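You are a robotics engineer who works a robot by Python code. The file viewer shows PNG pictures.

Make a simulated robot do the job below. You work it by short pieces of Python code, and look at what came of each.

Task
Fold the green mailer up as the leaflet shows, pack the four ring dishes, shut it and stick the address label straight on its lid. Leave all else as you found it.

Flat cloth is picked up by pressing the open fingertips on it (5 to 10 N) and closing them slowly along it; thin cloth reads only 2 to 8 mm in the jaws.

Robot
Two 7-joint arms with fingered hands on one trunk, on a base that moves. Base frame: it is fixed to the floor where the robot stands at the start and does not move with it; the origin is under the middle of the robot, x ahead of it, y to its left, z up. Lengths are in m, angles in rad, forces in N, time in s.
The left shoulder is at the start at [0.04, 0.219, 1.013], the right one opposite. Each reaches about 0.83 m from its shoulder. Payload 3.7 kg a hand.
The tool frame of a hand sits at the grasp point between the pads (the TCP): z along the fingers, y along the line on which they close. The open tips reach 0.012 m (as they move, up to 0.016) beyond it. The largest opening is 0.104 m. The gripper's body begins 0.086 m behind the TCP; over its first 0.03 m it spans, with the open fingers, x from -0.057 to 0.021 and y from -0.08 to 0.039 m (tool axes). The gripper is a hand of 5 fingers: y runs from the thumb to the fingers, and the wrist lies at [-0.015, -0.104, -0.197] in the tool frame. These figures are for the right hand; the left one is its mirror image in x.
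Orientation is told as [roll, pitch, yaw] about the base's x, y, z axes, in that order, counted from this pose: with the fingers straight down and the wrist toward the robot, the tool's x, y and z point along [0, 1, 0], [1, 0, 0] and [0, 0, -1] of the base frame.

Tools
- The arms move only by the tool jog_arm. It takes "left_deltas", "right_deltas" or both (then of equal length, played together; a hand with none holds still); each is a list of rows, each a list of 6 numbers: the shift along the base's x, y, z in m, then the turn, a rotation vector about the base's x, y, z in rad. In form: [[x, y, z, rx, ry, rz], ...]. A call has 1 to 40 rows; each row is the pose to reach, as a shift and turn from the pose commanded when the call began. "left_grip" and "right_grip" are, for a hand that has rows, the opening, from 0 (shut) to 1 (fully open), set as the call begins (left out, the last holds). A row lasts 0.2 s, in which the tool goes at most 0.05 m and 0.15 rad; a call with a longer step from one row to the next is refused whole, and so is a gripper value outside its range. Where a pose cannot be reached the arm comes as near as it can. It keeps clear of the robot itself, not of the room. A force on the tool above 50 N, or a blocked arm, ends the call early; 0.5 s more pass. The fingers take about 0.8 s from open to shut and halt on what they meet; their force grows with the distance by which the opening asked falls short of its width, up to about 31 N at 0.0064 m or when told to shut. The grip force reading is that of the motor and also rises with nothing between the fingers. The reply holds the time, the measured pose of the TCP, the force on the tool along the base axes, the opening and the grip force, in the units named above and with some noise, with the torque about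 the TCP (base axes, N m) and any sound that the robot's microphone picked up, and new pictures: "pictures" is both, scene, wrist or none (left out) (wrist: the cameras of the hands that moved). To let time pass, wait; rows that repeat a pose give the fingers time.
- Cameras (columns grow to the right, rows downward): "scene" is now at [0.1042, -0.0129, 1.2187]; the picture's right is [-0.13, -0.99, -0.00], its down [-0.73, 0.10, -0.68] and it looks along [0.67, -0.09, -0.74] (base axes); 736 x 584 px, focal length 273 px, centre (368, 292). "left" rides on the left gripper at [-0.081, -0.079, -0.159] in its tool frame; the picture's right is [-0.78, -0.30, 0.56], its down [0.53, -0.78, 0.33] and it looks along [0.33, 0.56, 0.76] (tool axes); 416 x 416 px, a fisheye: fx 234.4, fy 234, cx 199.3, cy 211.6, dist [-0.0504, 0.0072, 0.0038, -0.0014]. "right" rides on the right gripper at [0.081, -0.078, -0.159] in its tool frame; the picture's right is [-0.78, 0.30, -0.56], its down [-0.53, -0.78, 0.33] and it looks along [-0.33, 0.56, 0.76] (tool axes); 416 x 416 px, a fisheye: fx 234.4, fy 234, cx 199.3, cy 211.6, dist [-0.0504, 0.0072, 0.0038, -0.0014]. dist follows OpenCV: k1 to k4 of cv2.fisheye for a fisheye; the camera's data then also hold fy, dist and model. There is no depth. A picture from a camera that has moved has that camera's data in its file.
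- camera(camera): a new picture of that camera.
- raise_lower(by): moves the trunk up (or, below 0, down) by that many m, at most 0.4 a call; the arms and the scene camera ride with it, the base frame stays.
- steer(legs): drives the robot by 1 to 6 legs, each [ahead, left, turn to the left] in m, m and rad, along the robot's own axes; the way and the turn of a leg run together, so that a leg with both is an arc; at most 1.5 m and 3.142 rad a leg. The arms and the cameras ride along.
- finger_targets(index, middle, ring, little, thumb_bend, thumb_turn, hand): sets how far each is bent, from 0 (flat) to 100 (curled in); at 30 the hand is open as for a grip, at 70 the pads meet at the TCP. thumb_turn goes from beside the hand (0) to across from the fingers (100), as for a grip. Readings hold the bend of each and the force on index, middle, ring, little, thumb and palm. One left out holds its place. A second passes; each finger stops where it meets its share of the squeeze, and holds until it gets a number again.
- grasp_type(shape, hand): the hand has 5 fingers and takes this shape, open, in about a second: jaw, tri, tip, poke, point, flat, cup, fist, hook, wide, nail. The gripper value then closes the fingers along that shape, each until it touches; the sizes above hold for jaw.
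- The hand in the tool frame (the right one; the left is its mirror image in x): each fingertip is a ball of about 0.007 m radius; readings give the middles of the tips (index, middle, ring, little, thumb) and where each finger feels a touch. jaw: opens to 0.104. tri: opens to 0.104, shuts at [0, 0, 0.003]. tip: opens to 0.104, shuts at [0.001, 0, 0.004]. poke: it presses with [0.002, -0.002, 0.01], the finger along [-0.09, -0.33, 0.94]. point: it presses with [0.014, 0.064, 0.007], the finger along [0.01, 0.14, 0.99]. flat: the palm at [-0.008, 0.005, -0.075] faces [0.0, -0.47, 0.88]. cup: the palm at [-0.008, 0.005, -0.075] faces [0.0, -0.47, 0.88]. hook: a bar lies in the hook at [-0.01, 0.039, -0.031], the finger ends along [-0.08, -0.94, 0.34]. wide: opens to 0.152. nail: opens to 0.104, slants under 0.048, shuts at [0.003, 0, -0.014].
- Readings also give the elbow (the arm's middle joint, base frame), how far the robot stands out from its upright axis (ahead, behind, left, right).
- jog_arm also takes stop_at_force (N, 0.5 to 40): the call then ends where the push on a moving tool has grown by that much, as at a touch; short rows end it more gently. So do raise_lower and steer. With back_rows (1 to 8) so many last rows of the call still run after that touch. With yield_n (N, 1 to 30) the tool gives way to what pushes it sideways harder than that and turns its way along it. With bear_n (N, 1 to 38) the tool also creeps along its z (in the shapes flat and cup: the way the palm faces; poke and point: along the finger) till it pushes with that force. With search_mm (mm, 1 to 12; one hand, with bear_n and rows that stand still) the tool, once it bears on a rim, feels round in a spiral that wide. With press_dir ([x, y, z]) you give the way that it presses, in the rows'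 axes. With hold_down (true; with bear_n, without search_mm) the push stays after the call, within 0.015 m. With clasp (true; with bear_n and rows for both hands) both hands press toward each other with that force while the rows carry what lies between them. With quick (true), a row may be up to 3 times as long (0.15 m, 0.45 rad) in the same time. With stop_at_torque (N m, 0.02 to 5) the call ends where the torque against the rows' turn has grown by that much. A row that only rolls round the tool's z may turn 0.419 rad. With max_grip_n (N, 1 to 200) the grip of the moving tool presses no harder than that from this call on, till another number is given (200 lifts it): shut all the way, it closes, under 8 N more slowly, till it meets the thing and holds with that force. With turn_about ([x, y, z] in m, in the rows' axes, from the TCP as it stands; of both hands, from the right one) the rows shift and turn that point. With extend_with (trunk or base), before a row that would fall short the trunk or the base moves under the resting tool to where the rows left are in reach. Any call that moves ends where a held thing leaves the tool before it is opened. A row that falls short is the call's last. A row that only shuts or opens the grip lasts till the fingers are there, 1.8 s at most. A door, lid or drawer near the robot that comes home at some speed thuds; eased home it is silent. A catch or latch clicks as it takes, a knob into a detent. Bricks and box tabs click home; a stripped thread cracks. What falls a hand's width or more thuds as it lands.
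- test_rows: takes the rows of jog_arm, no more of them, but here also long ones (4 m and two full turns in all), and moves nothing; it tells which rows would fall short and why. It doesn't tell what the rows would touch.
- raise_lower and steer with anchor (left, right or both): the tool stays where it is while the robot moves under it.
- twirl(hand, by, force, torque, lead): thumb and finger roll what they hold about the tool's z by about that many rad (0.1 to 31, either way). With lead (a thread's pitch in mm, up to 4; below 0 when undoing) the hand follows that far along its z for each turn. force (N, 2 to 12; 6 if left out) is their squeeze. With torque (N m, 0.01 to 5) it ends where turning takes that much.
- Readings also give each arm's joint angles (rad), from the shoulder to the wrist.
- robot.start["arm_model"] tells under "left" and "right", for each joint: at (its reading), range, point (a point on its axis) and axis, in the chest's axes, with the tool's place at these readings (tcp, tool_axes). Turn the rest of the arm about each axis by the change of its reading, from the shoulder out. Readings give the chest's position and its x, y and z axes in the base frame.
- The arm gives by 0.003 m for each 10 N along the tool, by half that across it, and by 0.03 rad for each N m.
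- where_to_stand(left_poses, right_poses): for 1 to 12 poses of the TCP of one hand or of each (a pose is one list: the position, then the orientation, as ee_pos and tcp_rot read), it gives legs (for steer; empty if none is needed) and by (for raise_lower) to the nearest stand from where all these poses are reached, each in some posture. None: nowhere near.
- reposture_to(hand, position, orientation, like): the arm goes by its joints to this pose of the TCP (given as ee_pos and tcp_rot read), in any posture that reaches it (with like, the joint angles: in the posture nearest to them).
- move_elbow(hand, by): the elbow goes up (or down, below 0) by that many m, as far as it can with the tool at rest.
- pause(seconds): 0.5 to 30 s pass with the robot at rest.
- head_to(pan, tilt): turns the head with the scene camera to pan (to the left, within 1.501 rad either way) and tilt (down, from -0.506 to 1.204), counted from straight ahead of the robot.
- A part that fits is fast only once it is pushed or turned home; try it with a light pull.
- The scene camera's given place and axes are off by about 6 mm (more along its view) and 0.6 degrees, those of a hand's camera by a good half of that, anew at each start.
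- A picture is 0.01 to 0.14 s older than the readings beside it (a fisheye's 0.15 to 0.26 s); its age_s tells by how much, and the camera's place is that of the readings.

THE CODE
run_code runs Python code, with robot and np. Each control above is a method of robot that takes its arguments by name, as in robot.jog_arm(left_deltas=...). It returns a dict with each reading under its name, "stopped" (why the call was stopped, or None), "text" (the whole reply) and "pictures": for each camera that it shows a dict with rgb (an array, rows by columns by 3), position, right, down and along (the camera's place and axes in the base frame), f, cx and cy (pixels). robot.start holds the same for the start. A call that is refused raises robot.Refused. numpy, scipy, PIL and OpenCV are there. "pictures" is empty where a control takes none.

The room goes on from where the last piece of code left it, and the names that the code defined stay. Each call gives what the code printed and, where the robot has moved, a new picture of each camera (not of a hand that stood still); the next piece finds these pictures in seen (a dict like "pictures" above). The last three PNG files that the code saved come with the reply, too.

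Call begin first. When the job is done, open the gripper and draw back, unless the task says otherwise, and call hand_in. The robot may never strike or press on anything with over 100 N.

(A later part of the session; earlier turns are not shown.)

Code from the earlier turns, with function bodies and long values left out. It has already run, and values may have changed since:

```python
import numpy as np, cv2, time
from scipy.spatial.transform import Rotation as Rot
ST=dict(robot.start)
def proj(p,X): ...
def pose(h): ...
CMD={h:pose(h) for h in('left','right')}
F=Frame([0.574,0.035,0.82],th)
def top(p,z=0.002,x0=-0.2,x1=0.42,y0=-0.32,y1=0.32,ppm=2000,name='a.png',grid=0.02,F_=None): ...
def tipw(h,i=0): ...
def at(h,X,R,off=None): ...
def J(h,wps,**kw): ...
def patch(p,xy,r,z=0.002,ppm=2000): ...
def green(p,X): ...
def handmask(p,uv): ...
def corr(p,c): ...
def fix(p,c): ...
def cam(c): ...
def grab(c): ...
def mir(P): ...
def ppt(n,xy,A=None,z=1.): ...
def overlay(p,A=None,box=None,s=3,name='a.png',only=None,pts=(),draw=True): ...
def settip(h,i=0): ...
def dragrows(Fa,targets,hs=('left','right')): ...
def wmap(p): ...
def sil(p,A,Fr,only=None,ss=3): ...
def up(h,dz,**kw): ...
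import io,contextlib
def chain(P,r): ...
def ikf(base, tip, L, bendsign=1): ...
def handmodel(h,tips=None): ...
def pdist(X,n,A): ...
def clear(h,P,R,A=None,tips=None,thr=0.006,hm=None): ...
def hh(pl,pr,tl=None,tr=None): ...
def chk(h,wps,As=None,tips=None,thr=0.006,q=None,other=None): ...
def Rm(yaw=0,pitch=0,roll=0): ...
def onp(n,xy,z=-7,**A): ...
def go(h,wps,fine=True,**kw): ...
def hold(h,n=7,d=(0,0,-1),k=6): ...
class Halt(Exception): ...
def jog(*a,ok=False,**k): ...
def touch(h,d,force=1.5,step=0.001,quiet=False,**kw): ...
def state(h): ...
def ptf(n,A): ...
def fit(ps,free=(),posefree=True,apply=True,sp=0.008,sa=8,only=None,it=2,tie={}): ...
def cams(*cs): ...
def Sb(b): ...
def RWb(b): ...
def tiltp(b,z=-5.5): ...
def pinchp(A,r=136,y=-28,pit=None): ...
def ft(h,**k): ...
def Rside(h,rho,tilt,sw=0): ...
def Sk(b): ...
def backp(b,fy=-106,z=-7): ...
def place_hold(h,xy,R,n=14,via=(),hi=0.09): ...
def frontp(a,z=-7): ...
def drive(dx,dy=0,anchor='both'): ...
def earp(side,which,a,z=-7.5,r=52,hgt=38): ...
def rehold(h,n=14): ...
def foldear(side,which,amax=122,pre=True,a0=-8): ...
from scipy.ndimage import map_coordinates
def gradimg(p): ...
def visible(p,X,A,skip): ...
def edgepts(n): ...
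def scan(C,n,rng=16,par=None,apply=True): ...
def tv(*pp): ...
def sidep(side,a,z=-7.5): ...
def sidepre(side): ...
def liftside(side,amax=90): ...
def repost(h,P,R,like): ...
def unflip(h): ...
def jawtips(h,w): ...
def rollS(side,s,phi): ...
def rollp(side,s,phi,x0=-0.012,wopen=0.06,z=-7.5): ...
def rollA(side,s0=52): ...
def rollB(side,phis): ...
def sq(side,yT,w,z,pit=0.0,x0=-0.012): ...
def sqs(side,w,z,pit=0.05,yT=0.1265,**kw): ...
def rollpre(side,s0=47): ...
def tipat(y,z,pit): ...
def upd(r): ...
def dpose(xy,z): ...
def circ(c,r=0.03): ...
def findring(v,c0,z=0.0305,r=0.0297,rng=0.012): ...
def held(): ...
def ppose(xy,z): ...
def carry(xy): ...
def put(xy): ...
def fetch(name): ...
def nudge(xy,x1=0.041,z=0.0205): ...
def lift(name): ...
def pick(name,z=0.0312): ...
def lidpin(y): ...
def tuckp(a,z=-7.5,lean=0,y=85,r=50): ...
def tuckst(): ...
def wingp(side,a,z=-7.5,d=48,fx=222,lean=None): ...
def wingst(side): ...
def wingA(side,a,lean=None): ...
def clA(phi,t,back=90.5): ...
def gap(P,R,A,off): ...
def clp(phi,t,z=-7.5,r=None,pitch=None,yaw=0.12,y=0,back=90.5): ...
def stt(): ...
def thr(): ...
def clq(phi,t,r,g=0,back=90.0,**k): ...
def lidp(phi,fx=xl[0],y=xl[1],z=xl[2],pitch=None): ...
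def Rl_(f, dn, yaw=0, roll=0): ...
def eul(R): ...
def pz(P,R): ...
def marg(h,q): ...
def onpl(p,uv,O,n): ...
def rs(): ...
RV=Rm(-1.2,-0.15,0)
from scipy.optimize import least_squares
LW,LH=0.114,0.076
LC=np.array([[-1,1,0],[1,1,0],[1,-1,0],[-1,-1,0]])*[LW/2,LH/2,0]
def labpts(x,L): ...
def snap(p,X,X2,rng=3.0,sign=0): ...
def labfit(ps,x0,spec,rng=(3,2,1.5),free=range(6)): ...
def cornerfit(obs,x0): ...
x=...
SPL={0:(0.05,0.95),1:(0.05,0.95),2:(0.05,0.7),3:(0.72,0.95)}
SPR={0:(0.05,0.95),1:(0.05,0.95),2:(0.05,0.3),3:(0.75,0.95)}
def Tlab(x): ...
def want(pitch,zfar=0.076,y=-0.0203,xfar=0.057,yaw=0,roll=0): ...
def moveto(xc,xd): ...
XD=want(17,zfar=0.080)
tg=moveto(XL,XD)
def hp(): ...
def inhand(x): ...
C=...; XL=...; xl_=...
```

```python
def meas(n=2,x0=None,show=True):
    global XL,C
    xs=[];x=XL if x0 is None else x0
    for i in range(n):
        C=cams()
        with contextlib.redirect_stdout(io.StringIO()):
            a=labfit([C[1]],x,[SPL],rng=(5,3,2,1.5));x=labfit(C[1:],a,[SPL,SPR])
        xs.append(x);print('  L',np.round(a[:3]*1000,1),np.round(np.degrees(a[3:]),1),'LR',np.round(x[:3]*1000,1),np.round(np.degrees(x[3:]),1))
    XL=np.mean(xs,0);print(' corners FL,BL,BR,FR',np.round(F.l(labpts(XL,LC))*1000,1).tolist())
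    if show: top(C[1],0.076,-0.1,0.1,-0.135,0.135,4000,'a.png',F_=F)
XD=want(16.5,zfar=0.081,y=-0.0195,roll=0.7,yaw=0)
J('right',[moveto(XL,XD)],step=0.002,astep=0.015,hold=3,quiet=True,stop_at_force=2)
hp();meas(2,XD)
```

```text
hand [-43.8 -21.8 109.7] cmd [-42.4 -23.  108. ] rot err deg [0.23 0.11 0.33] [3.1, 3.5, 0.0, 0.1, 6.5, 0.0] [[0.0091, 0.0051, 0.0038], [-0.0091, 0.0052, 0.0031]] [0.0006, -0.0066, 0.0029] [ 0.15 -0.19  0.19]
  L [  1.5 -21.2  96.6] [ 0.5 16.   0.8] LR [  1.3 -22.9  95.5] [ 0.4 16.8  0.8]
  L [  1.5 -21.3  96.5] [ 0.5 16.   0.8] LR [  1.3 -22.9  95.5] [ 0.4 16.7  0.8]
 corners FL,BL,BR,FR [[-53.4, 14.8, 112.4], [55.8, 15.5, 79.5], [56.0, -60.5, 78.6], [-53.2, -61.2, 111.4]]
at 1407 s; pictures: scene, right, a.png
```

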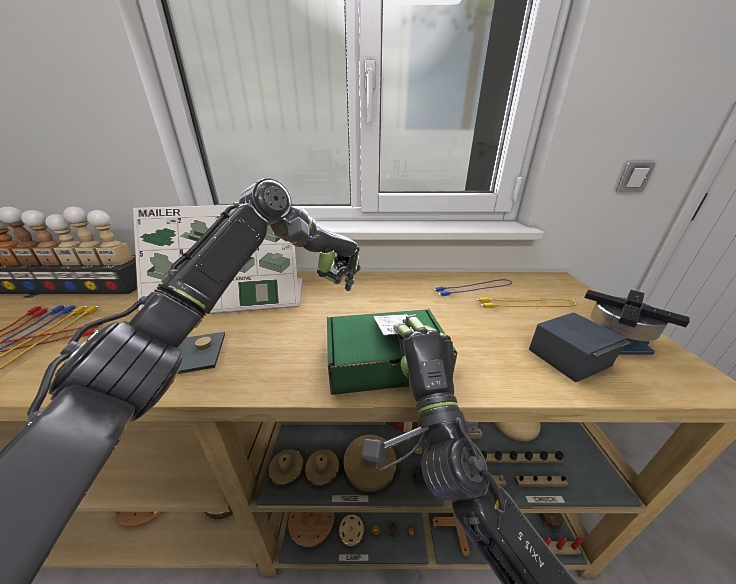

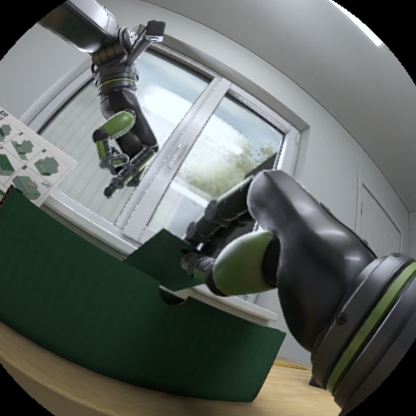

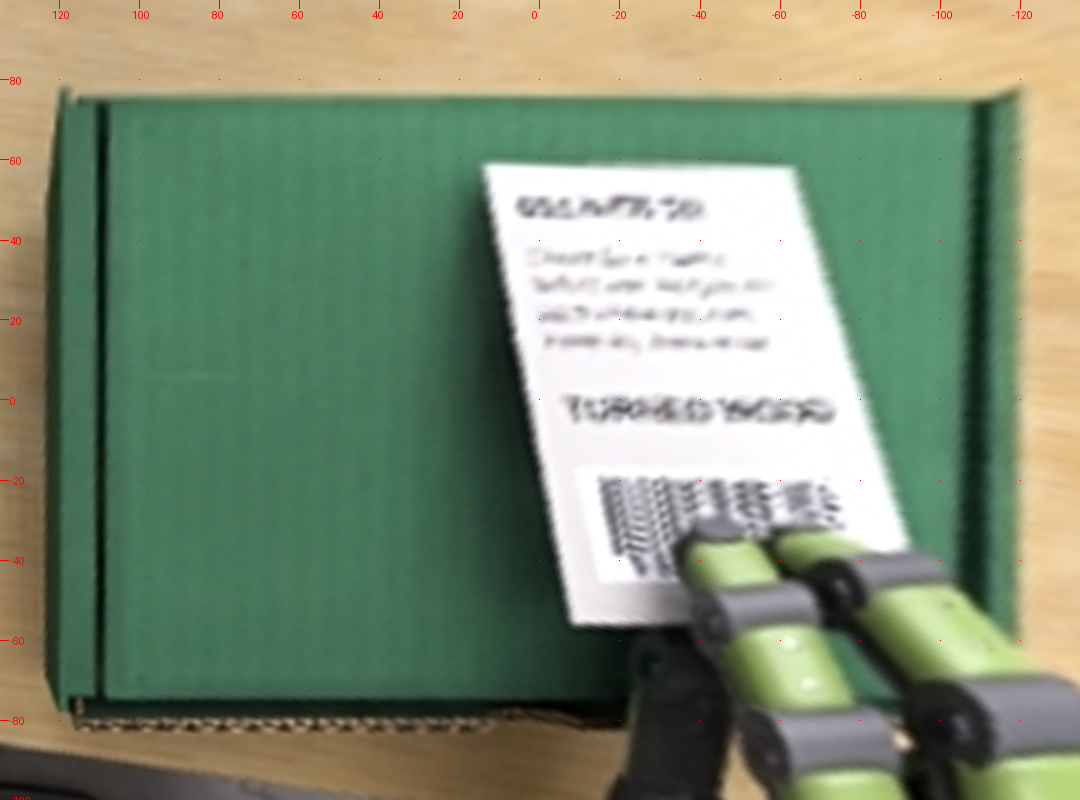

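```python
XD=want(16.3,zfar=0.0775,y=-0.0208,roll=0.2,yaw=0)
J('right',[moveto(XL,XD)],step=0.001,astep=0.01,hold=3,quiet=True,stop_at_force=2)
hp();meas(2,XD)
```

```text
hand [-44.4 -18.1 107.9] cmd [-41.5 -20.7 105.6] rot err deg [0.21 0.13 0.49] [3.5, 3.4, 0.0, 0.1, 6.9, 0.0] [[0.0091, 0.0051, 0.0038], [-0.009, 0.0052, 0.0033]] [-0.0003, -0.0059, 0.0023] [-0.27 -0.18 -0.1 ]
  L [  1.9 -18.7  95.1] [ 0.5 16.  -0.6] LR [  2.  -19.8  93.5] [ 0.3 15.4 -0.4]
  L [  2.1 -19.9  95. ] [-1.  16.2 -0.4] LR [  2.2 -20.6  93.7] [-1.  15.5 -0.3]
 corners FL,BL,BR,FR [[-52.7, 18.2, 108.6], [57.2, 17.5, 78.1], [56.8, -58.5, 78.6], [-53.0, -57.8, 109.1]]
at 1410 s; pictures: scene, right, a.png
```

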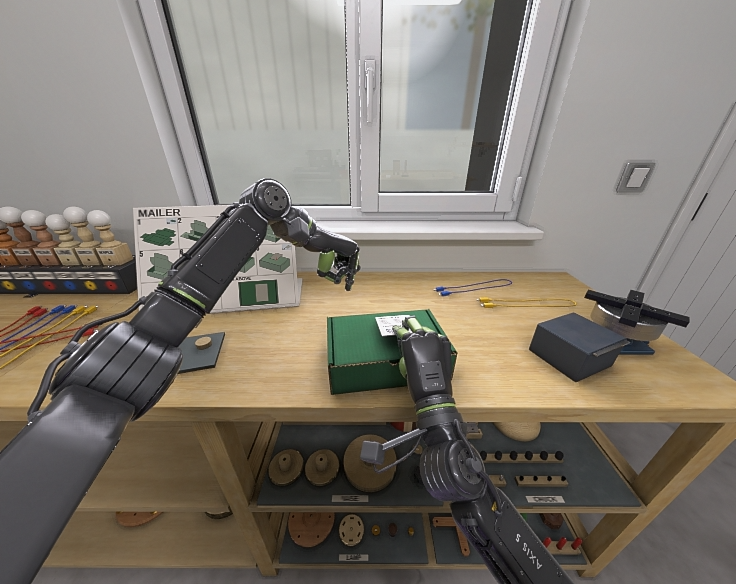

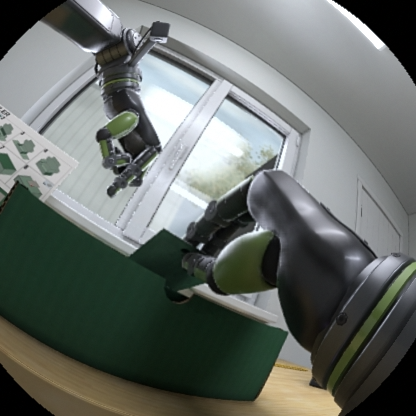

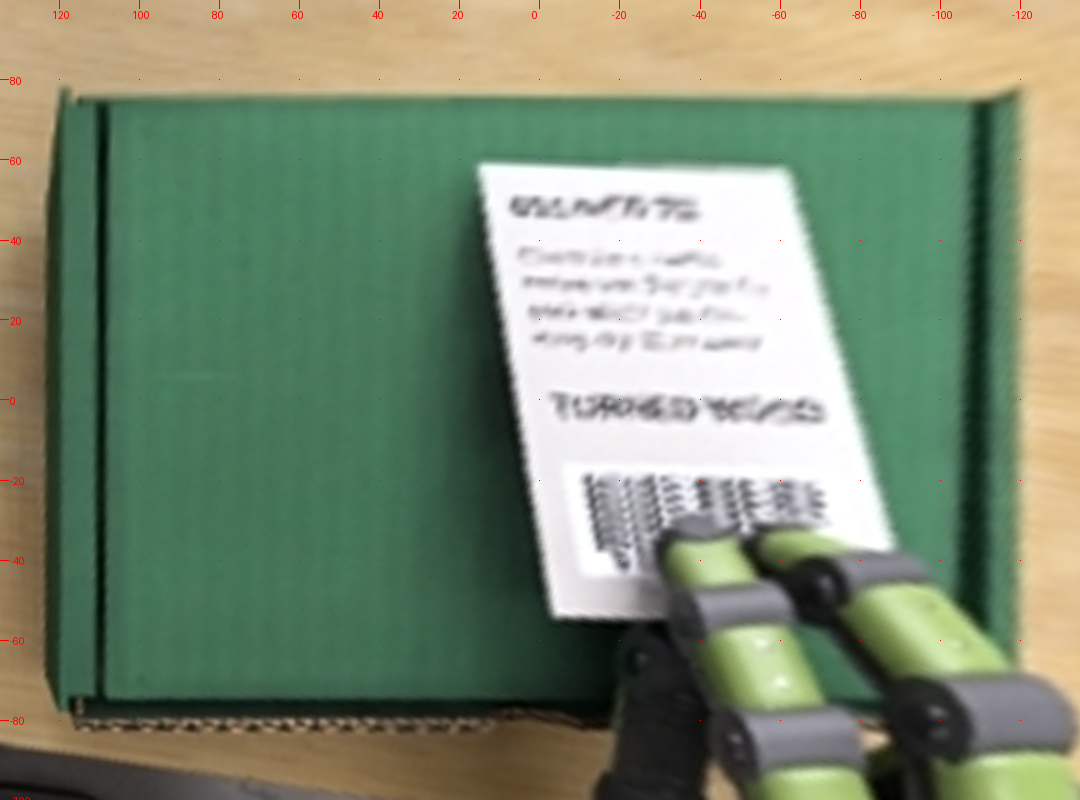

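```python
meas(6);hp()
overlay(C[2],box=(90,200,290,340),s=5,name='b.png',draw=False,pts=labpts(XL,LC))
overlay(C[0],box=(340,290,460,380),s=8,name='c.png',draw=False,pts=labpts(XL,LC))
```

```text
L [  2.3 -22.2  94.1] [-3.4 16.1 -2.7] LR [  2.3 -22.8  93.2] [-3.6 15.6 -2.5]
  L [  2.3 -22.2  94.1] [-3.4 16.1 -2.6] LR [  2.3 -22.8  93.1] [-3.6 15.6 -2.5]
  L [  2.3 -22.2  94.2] [-3.3 16.1 -2.6] LR [  2.3 -22.8  93.2] [-3.6 15.6 -2.5]
  L [  2.3 -22.2  94.1] [-3.3 16.  -2.7] LR [  2.4 -22.8  93.1] [-3.6 15.6 -2.5]
  L [  2.3 -22.3  94.1] [-3.4 16.1 -2.6] LR [  2.4 -22.8  93.1] [-3.6 15.6 -2.5]
  L [  1.7 -18.6  95.9] [-0.5 16.  -3.2] LR [  1.9 -20.3  93.5] [-0.5 15.1 -3.3]
 corners FL,BL,BR,FR [[-51.0, 18.5, 106.7], [58.7, 12.6, 76.3], [55.6, -63.2, 79.7], [-54.1, -57.3, 110.1]]
hand [-44.4 -18.1 107.9] cmd [-41.5 -20.7 105.6] rot err deg [0.2  0.19 0.49] [4.0, 3.2, 0.0, 0.0, 7.2, 0.1] [[0.0089, 0.0037, 0.0041], [-0.0089, 0.005, 0.003]] [-0.0003, -0.0059, 0.0023] [0.01 0.02 0.13]
at 1414 s; pictures: scene, a.png, b.png, c.png
```

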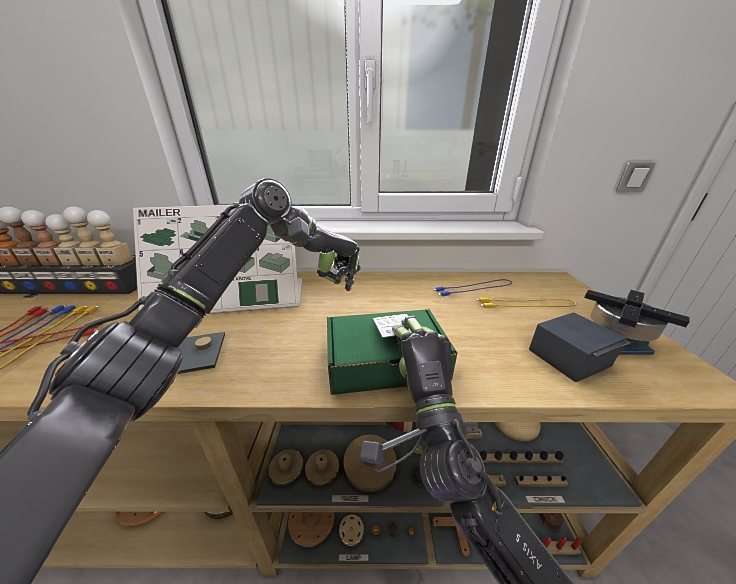

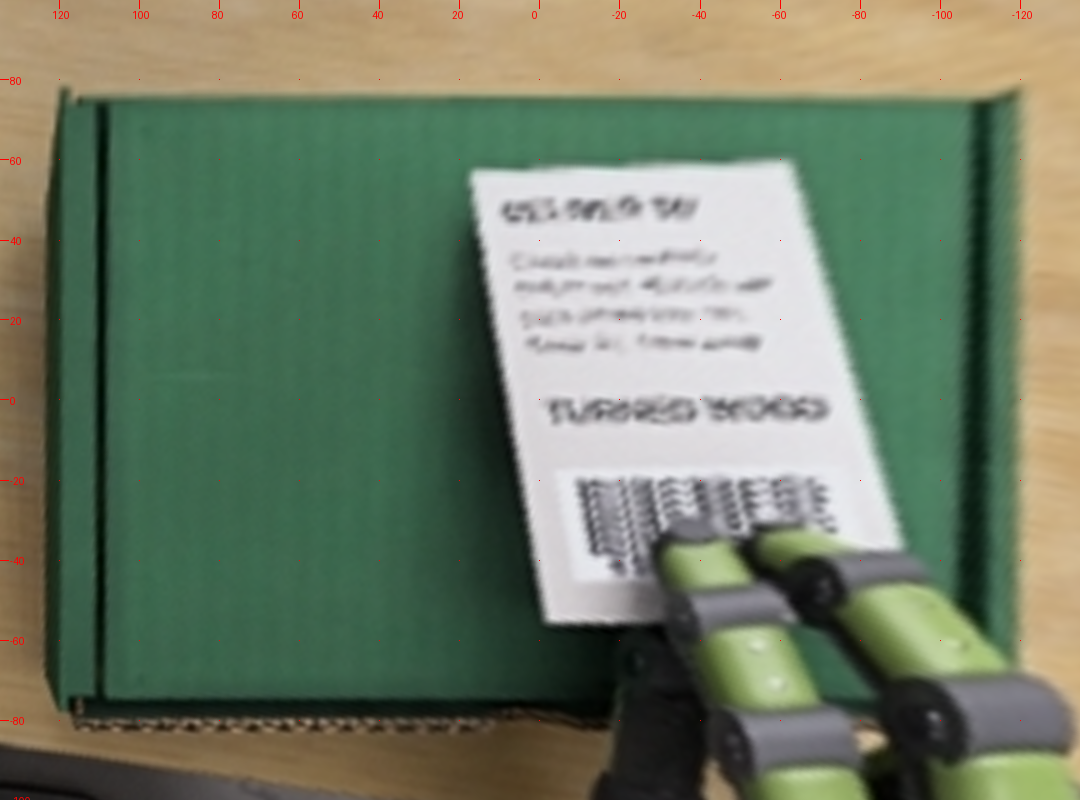

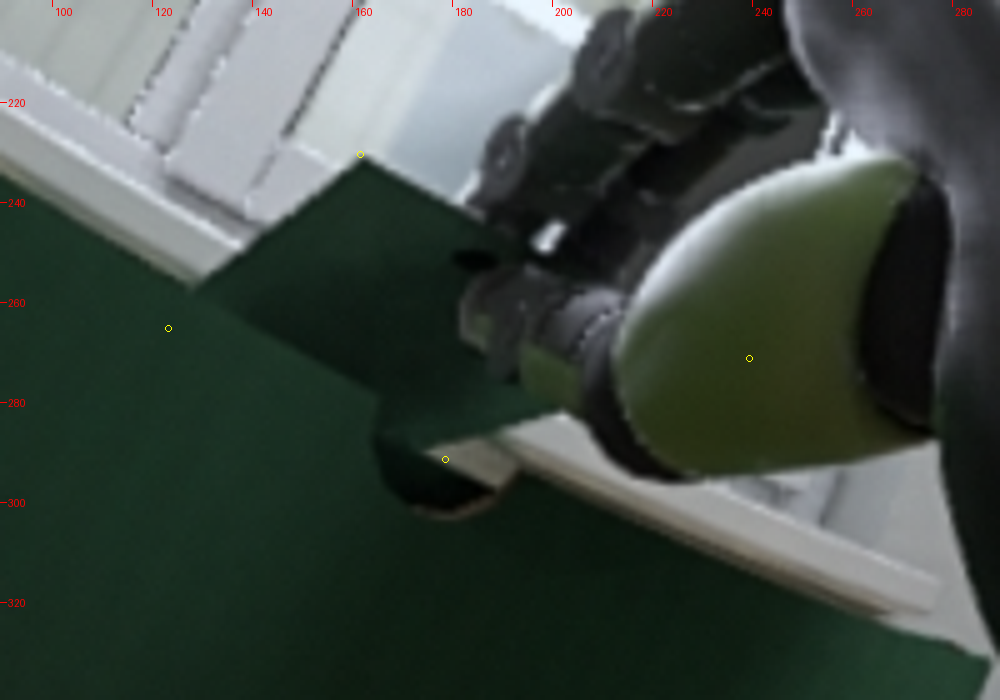

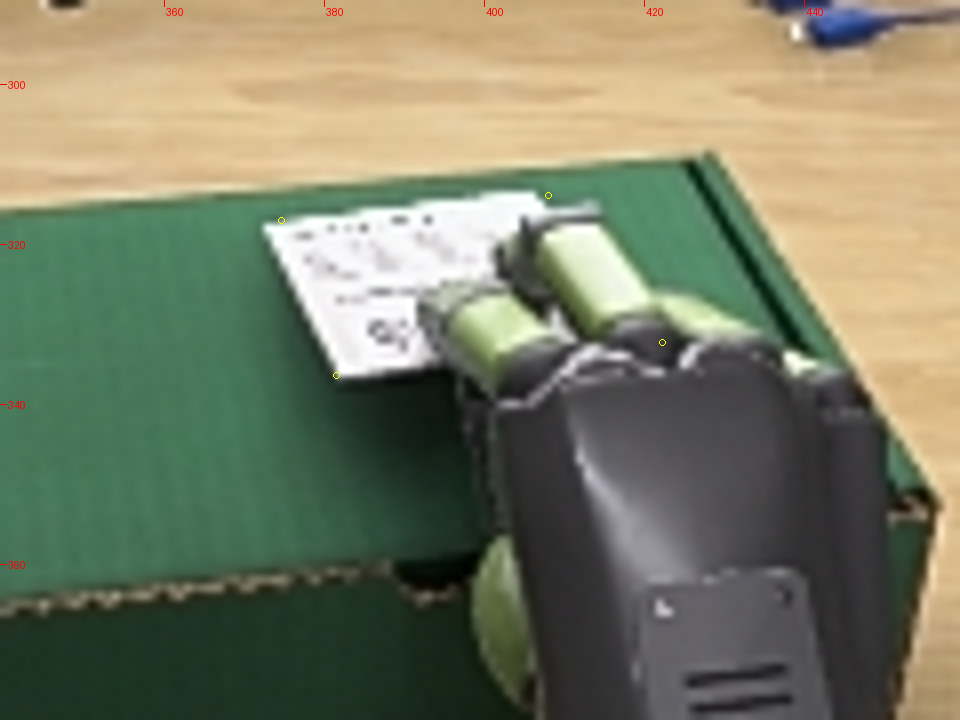

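```python
meas(1,show=False)
for it in range(4):
    XD=want(15.0,zfar=0.0758,y=-0.0206,roll=0.5*np.degrees(XL[5]),yaw=0,xfar=0.057)
    P,R=moveto(XL,XD);P[2]=max(P[2],CMD['right'][0][2]-0.002,F.w([0,0,0.1025])[2])
    J('right',[(P,R)],step=0.001,astep=0.012,hold=2,quiet=True,stop_at_force=2)
    meas(1,show=False)
    far=F.l(labpts(XL,LC))[1:3].mean(0)
    if abs(np.degrees(XL[3]))<0.9 and abs(far[1]+0.0205)<0.0017 and abs(far[0]-0.057)<0.002: print('good');break
hp();print(ST['right_bend'])
top(C[1],0.076,-0.1,0.1,-0.135,0.135,4000,'a.png',F_=F);
```

```text
L [  1.7 -18.6  96. ] [-0.5 16.  -3.3] LR [  1.9 -20.3  93.5] [-0.5 15.1 -3.3]
 corners FL,BL,BR,FR [[-53.4, 18.1, 106.2], [56.7, 17.2, 76.5], [57.2, -58.7, 80.7], [-52.9, -57.8, 110.4]]
  L [  2.9 -20.1  93.7] [-1.1 15.5 -1.6] LR [  3.  -22.   91.7] [-0.8 15.5 -1.7]
 corners FL,BL,BR,FR [[-51.7, 16.7, 105.8], [58.2, 15.2, 75.4], [57.7, -60.7, 77.5], [-52.1, -59.3, 107.9]]
  L [  0.9 -17.4  93.9] [-0.9 15.2 -0.7] LR [  1.1 -19.5  91.5] [-0.3 15.  -1. ]
 corners FL,BL,BR,FR [[-53.9, 18.8, 105.5], [56.2, 18.1, 76.1], [56.1, -57.8, 77.4], [-54.0, -57.2, 106.8]]
good
hand [-44.6 -18.5 104.1] cmd [-42.7 -20.5 102.5] rot err deg [-0.14  0.17  0.1 ] [3.9, 2.6, 0.0, 0.1, 6.4, 0.0] [[0.0088, 0.005, 0.0045], [-0.0092, 0.0054, 0.0043]] [-0.0003, -0.0059, 0.0023] [ 0.38 -0.33  0.  ]
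[70.0, 70.0, 100.0, 100.0, 70.0, 100.0]
at 1418 s; pictures: scene, right, a.png
```

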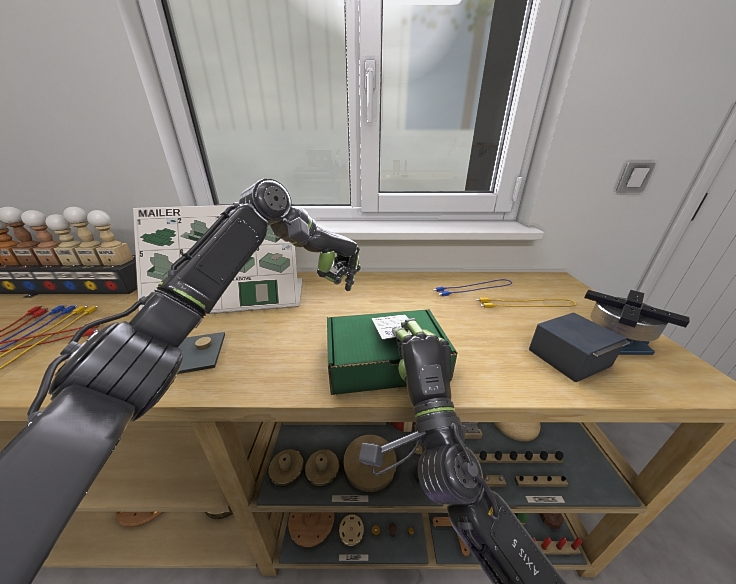

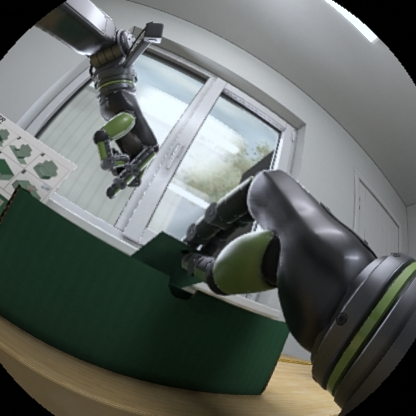

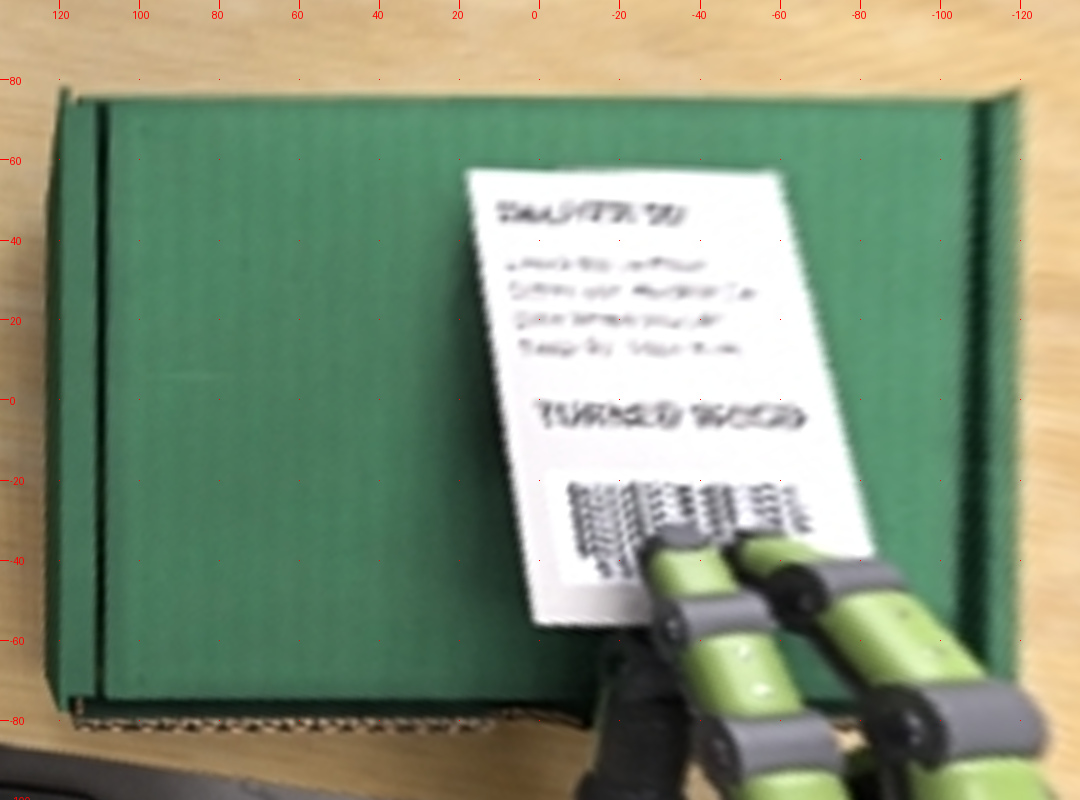

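```python
ft('right',index=60,middle=60)
meas(2);hp()
overlay(C[2],box=(90,200,290,340),s=5,name='b.png',draw=False,pts=labpts(XL,LC))
```

```text
right [63.0, 62.0, 100.0, 100.0, 71.0, 100.0] [[0.0064, 0.0162, 0.0038], [-0.0107, 0.0179, 0.004], [-0.0247, -0.0047, -0.0656], [-0.0364, -0.0051, -0.0708], [-0.0003, -0.0059, 0.0023]]
  L [  1.5 -15.   94.5] [ 2.5 16.5 -0.4] LR [  1.7 -16.9  92.5] [ 3.1 16.5 -0.7]
  L [  1.5 -14.9  94.6] [ 2.5 16.5 -0.4] LR [  1.7 -16.9  92.5] [ 3.1 16.5 -0.7]
 corners FL,BL,BR,FR [[-55.1, 18.1, 108.2], [54.1, 24.0, 75.9], [58.4, -51.9, 76.8], [-50.7, -57.8, 109.1]]
hand [-44.6 -18.5 104. ] cmd [-42.7 -20.5 102.5] rot err deg [-0.14  0.17  0.22] [0.1, 0.0, 0.0, 0.0, 0.0, 0.0] [[0.0059, 0.0206, 0.0032], [-0.0116, 0.0196, 0.0038]] [-0.0003, -0.0059, 0.0023] [-0.08 -0.35 -0.47]
at 1421 s; pictures: scene, right, a.png, b.png
```

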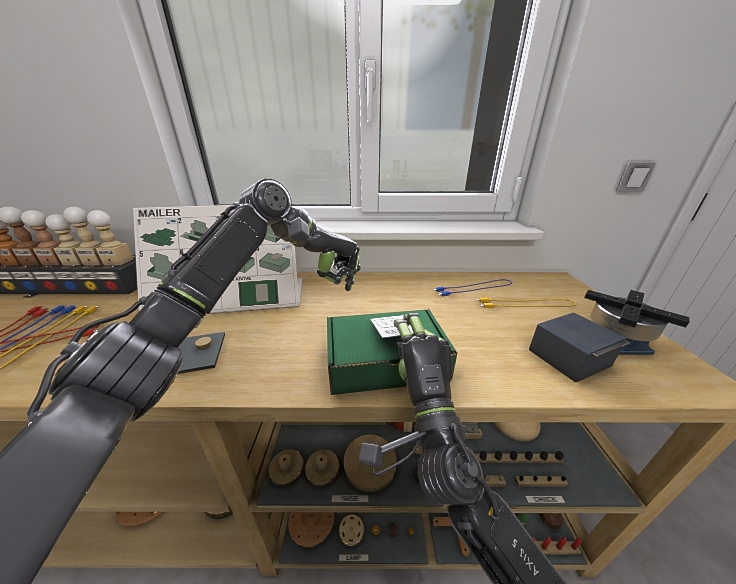

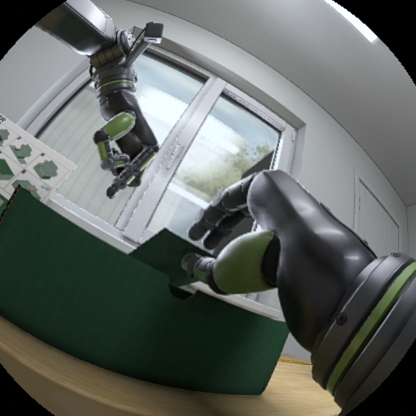

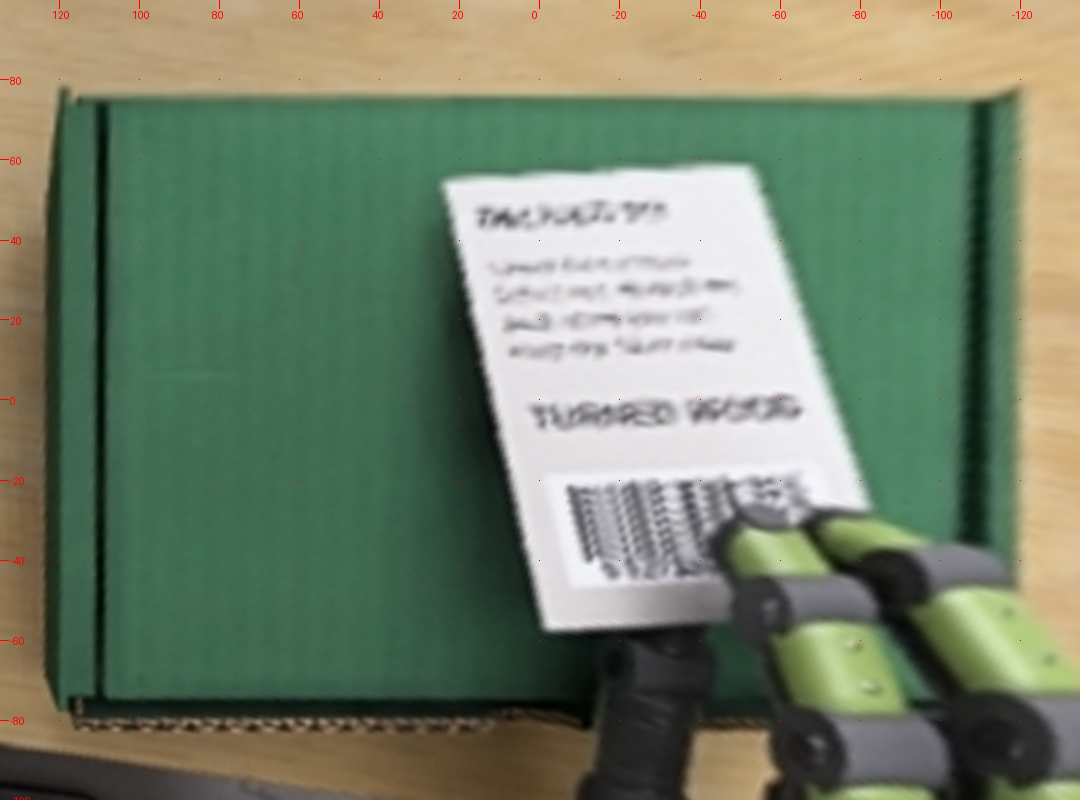

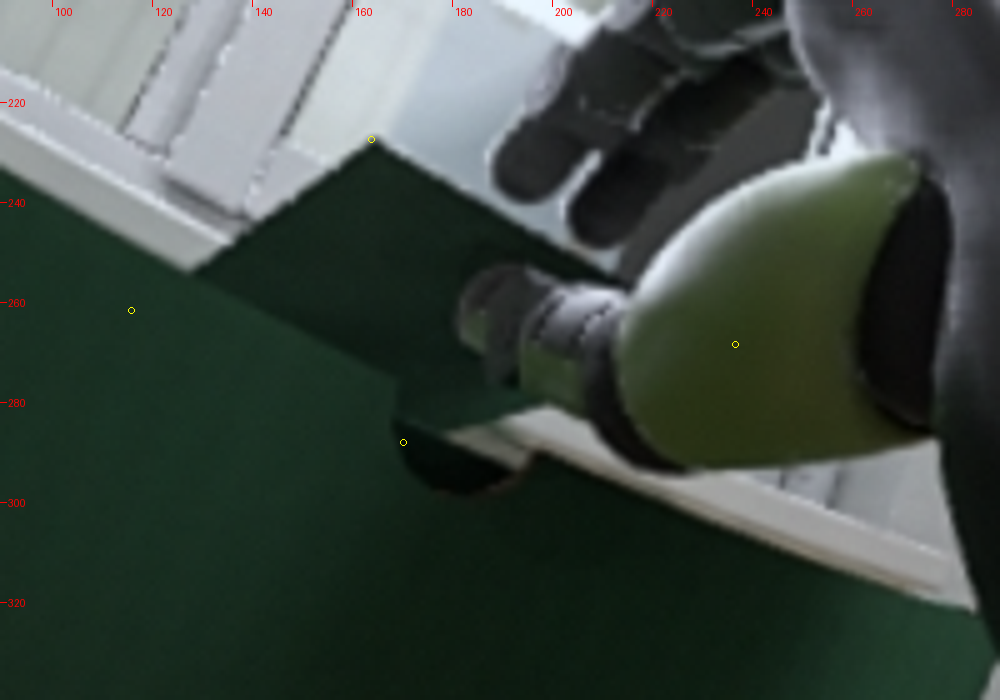

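```python
settip('left')
RN=Rm(-1.3,-0.3,0)
w=[at('left',F.w([0.03,0.045,0.115]),RN),at('left',F.w([0.026,0.036,0.087]),RN)]
chk('left',w+[at('left',F.w([0.026,0.022,0.086]),RN)],thr=0.02,other=pose('right'))
go('left',w[:1],step=0.02,fine=False);go('left',w[1:],step=0.005,stop_at_force=2)
state('left')
C=cams()
overlay(C[1],s=2.5,name='a.png',only=['lid'],pts=labpts(XL,LC))
overlay(C[2],box=(60,180,260,320),s=5,name='b.png',draw=False,pts=labpts(XL,LC))
top(C[1],0.076,-0.1,0.1,-0.135,0.135,4000,'c.png',F_=F);
```

```text
0 ok [ 1.3  0.3 -0.8  1.2  1.5 -1.3 -0.4] {} (0.073, 'index', 'index')
1 ok [ 1.3  0.3 -0.8  1.3  1.4 -1.2 -0.4] {'index/lid': 4} (0.06, 'index', 'index')
2 ok [ 1.3  0.3 -0.8  1.2  1.4 -1.2 -0.4] {'index/lid': 3} (0.053, 'index', 'index')
left tip [24.5 36.7 88.5] F [ 0.6  -0.12  0.1 ] [0.1, 0.0, 0.0, 0.1, 0.0, 0.0] []
at 1426 s; pictures: scene, left, a.png, b.png, c.png
```

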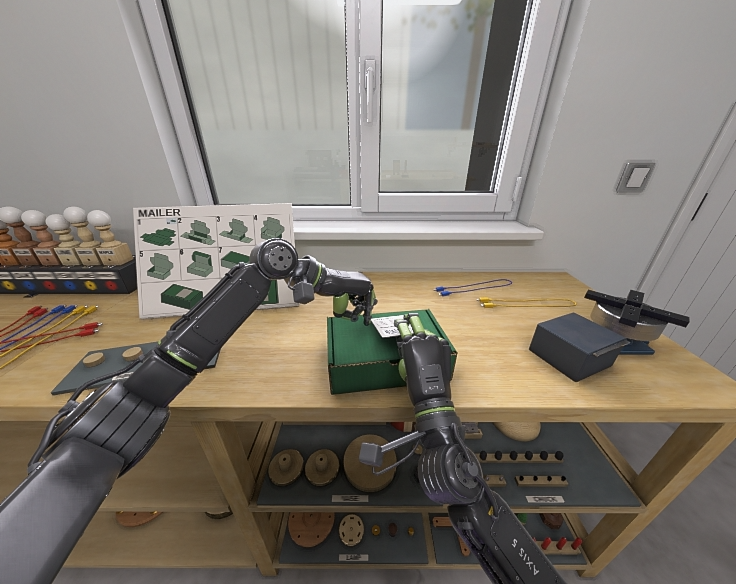

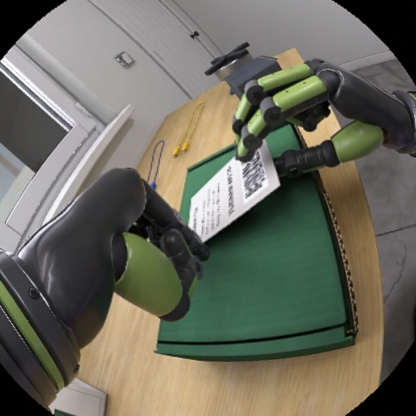

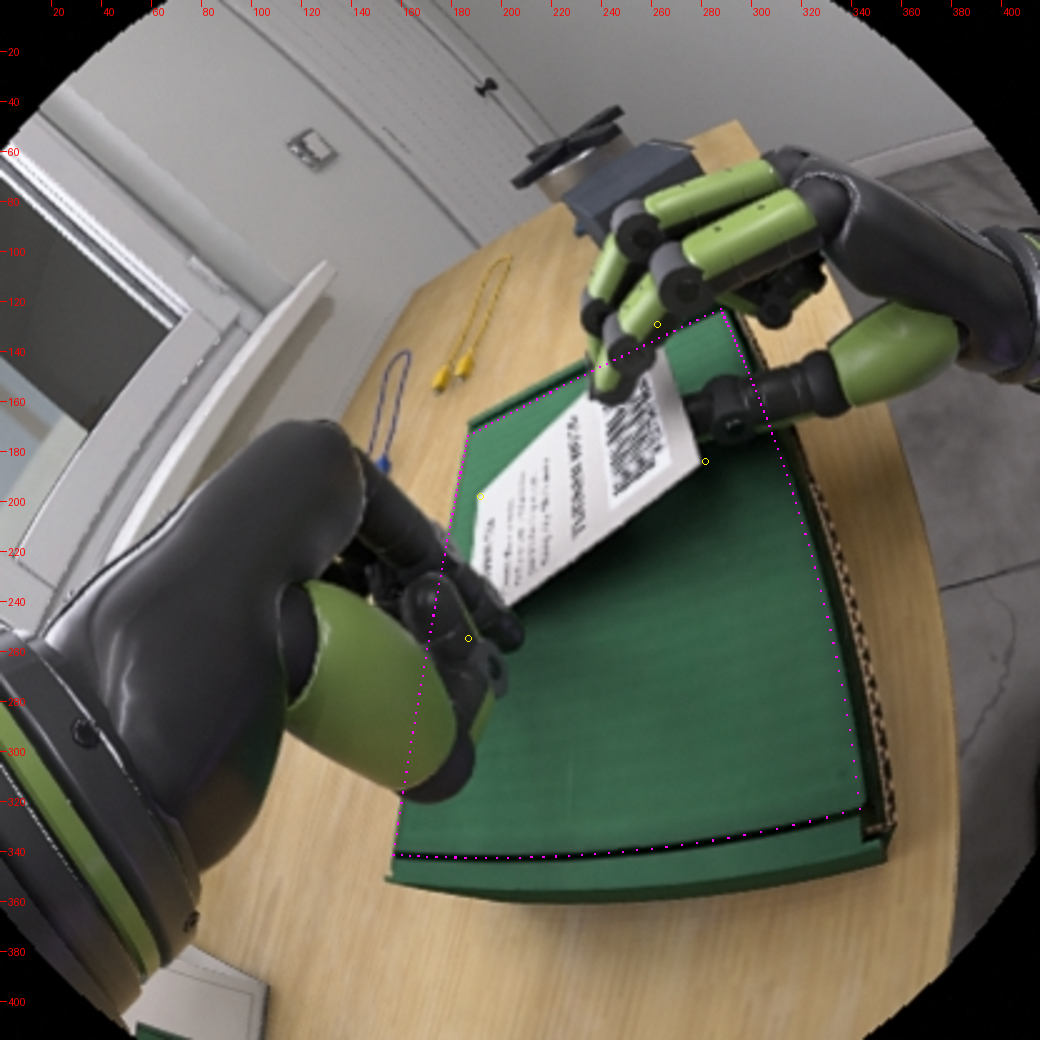

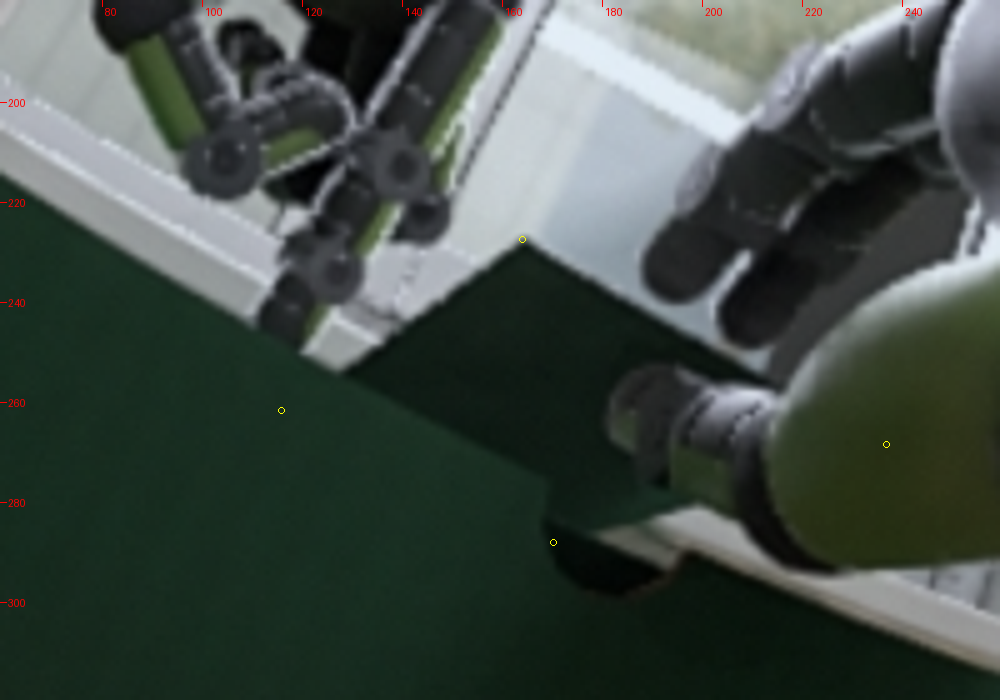

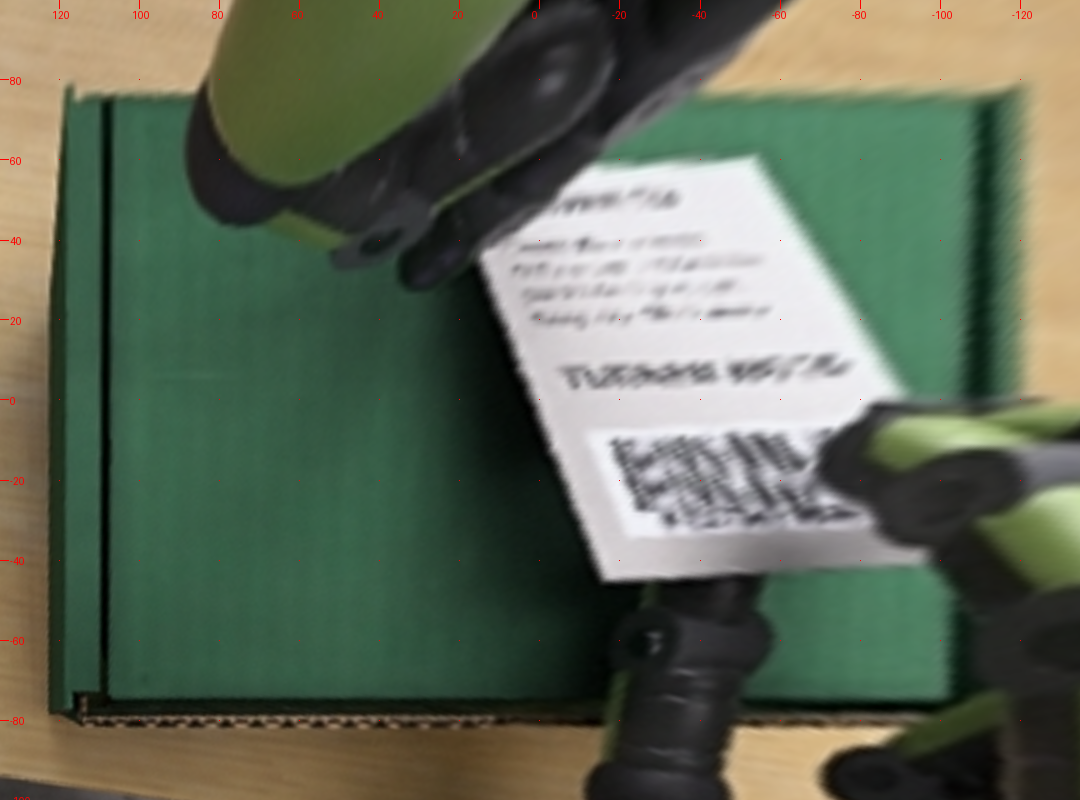

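```python
SPL2={0:(0.05,0.6),1:(0.55,0.95),2:(0.05,0.5),3:(0.35,0.95)};SPR2={0:(0.05,0.6),3:(0.5,0.95),2:(0.18,0.35)}
def meas2():
    global XL,C
    C=cams('scene','left','right')
    with contextlib.redirect_stdout(io.StringIO()):
        x=labfit(C[1:],XL,[SPL2,SPR2],rng=(4,3,2,1.5));y=labfit(C[2:],XR0,[SPR2],rng=(5,3,2,1.5),free=(1,3))
    XL=x;print('tip',np.round(F.l(tipw('left'))*1000,1),'LR',np.round(x[:3]*1000,1),np.round(np.degrees(x[3:]),1),'R only y,yaw',round(y[1]*1000,1),round(np.degrees(y[3]),1));return np.degrees(x[3]),np.degrees(y[3])
XR0=XL.copy()
y0=meas2()
for st in (0.004,0.002,0.002,0.0015,0.001,0.001,0.001,0.001,0.001):
    J('left',[(CMD['left'][0]+F.R@[0,-st,0],None)],step=0.001,hold=2,quiet=True,stop_at_force=2)
    yy=meas2();est=3.0+np.mean(np.array(yy)-np.array(y0))
    if est<0.55:break
print(est)
top(C[1],0.076,-0.1,0.1,-0.135,0.135,4000,'c.png',F_=F);
```

```text
tip [24.6 36.6 88.4] LR [  2.6 -17.6  92.8] [ 2.6 16.6 -0.9] R only y,yaw -17.4 2.7
tip [27.1 34.  88.5] LR [  1.5 -16.9  92.2] [ 2.8 16.8 -1.2] R only y,yaw -17.4 2.8
tip [25.4 30.7 88.1] LR [  1.9 -17.6  92.9] [ 2.5 16.3 -0.8] R only y,yaw -17.4 2.7
tip [24.5 28.5 87.8] LR [  1.9 -18.7  93. ] [ 1.9 16.2 -0.7] R only y,yaw -18.3 2.2
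tip [25.6 28.4 87.8] LR [  2.8 -20.5  92. ] [ 2.5 17.  -1.4] R only y,yaw -21.2 2.0
tip [26.1 25.6 88. ] LR [  1.  -20.9  91.9] [ 2.1 16.7 -1. ] R only y,yaw -21.8 1.7
tip [25.9 24.7 87.2] LR [  2.5 -22.3  92.2] [ 1.6 16.9 -1.2] R only y,yaw -22.8 1.4
tip [25.4 23.7 86. ] LR [  1.7 -23.5  92.4] [ 1.1 16.4 -1. ] R only y,yaw -20.1 -4.1
-1.1134575474529385
at 1437 s; pictures: scene, left, c.png
```

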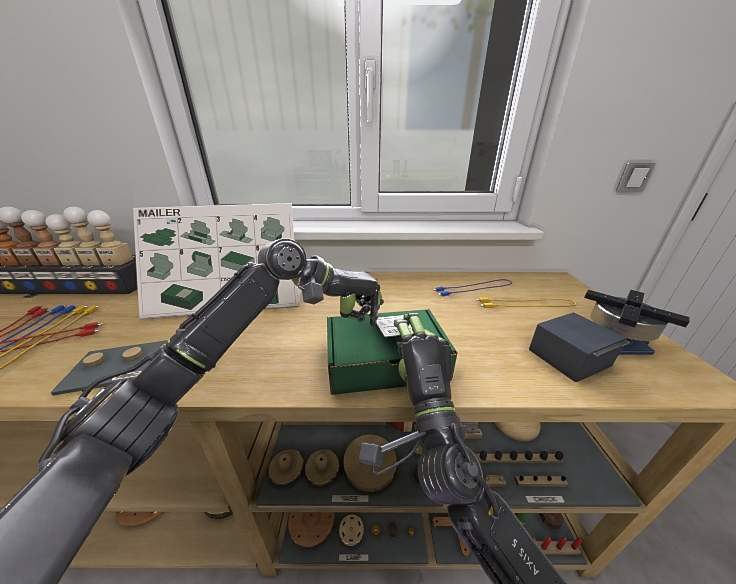

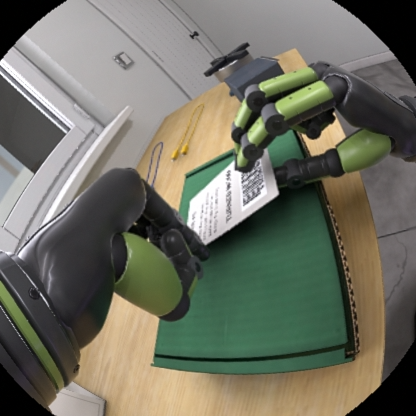

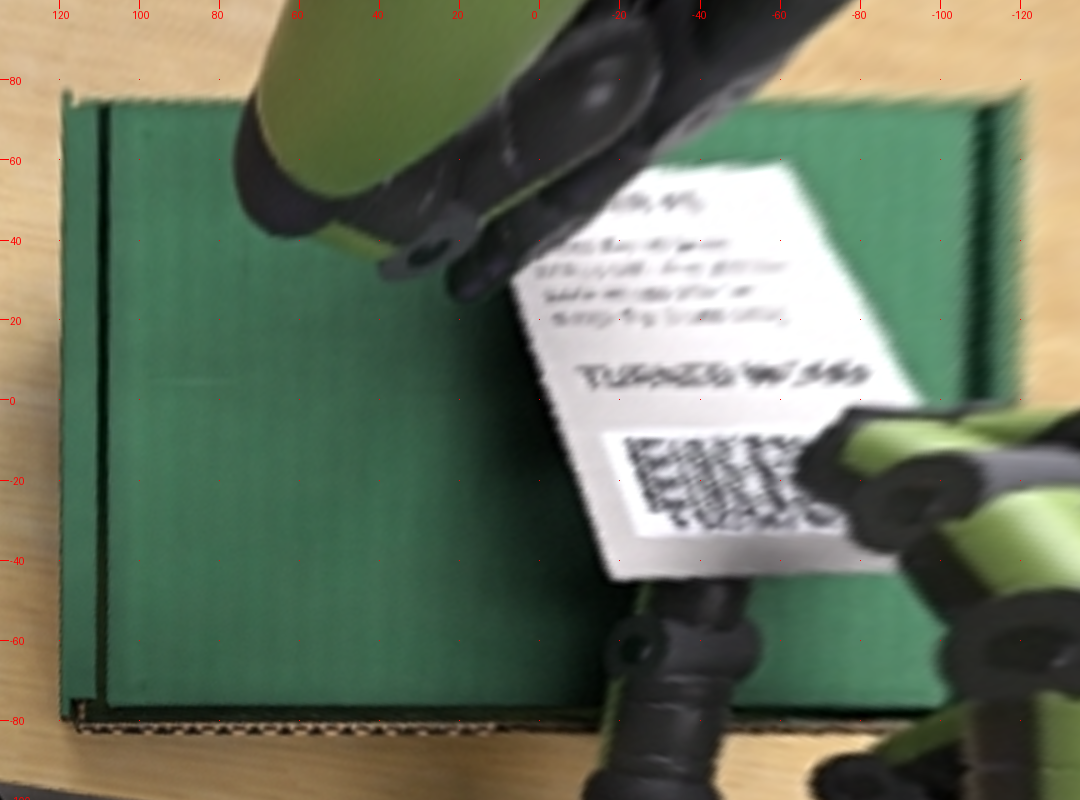

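```python
J('left',[(CMD['left'][0]+F.R@[0,0.01,0.002],None)],step=0.003,quiet=True)
VIEW=at('left',F.w([0.07,0.07,0.15]),RV)
go('left',[(CMD['left'][0]+F.R@[0.01,0.01,0.04],None),VIEW],step=0.02)
SPR={0:(0.05,0.6),3:(0.5,0.95),2:(0.18,0.35)}
meas(2);hp()
```

```text
L [  2.2 -21.2  94.3] [ 0.6 16.7 -0.3] LR [  2.3 -23.4  92.1] [ 1.2 16.8 -0.7]
  L [  2.1 -21.1  94.4] [ 0.6 16.7 -0.3] LR [  2.3 -23.3  92.1] [ 1.2 16.8 -0.8]
 corners FL,BL,BR,FR [[-53.2, 13.5, 108.0], [55.9, 15.8, 75.1], [57.8, -60.2, 76.1], [-51.3, -62.5, 109.0]]
hand [-44.6 -18.5 104. ] cmd [-42.7 -20.5 102.5] rot err deg [-0.16  0.12  0.22] [0.0, 0.0, 0.1, 0.1, 0.0, 0.1] [[0.0059, 0.0206, 0.0032], [-0.0116, 0.0196, 0.0038]] [-0.0003, -0.0059, 0.0023] [0.13 0.1  0.27]
at 1442 s; pictures: scene, left, a.png
```

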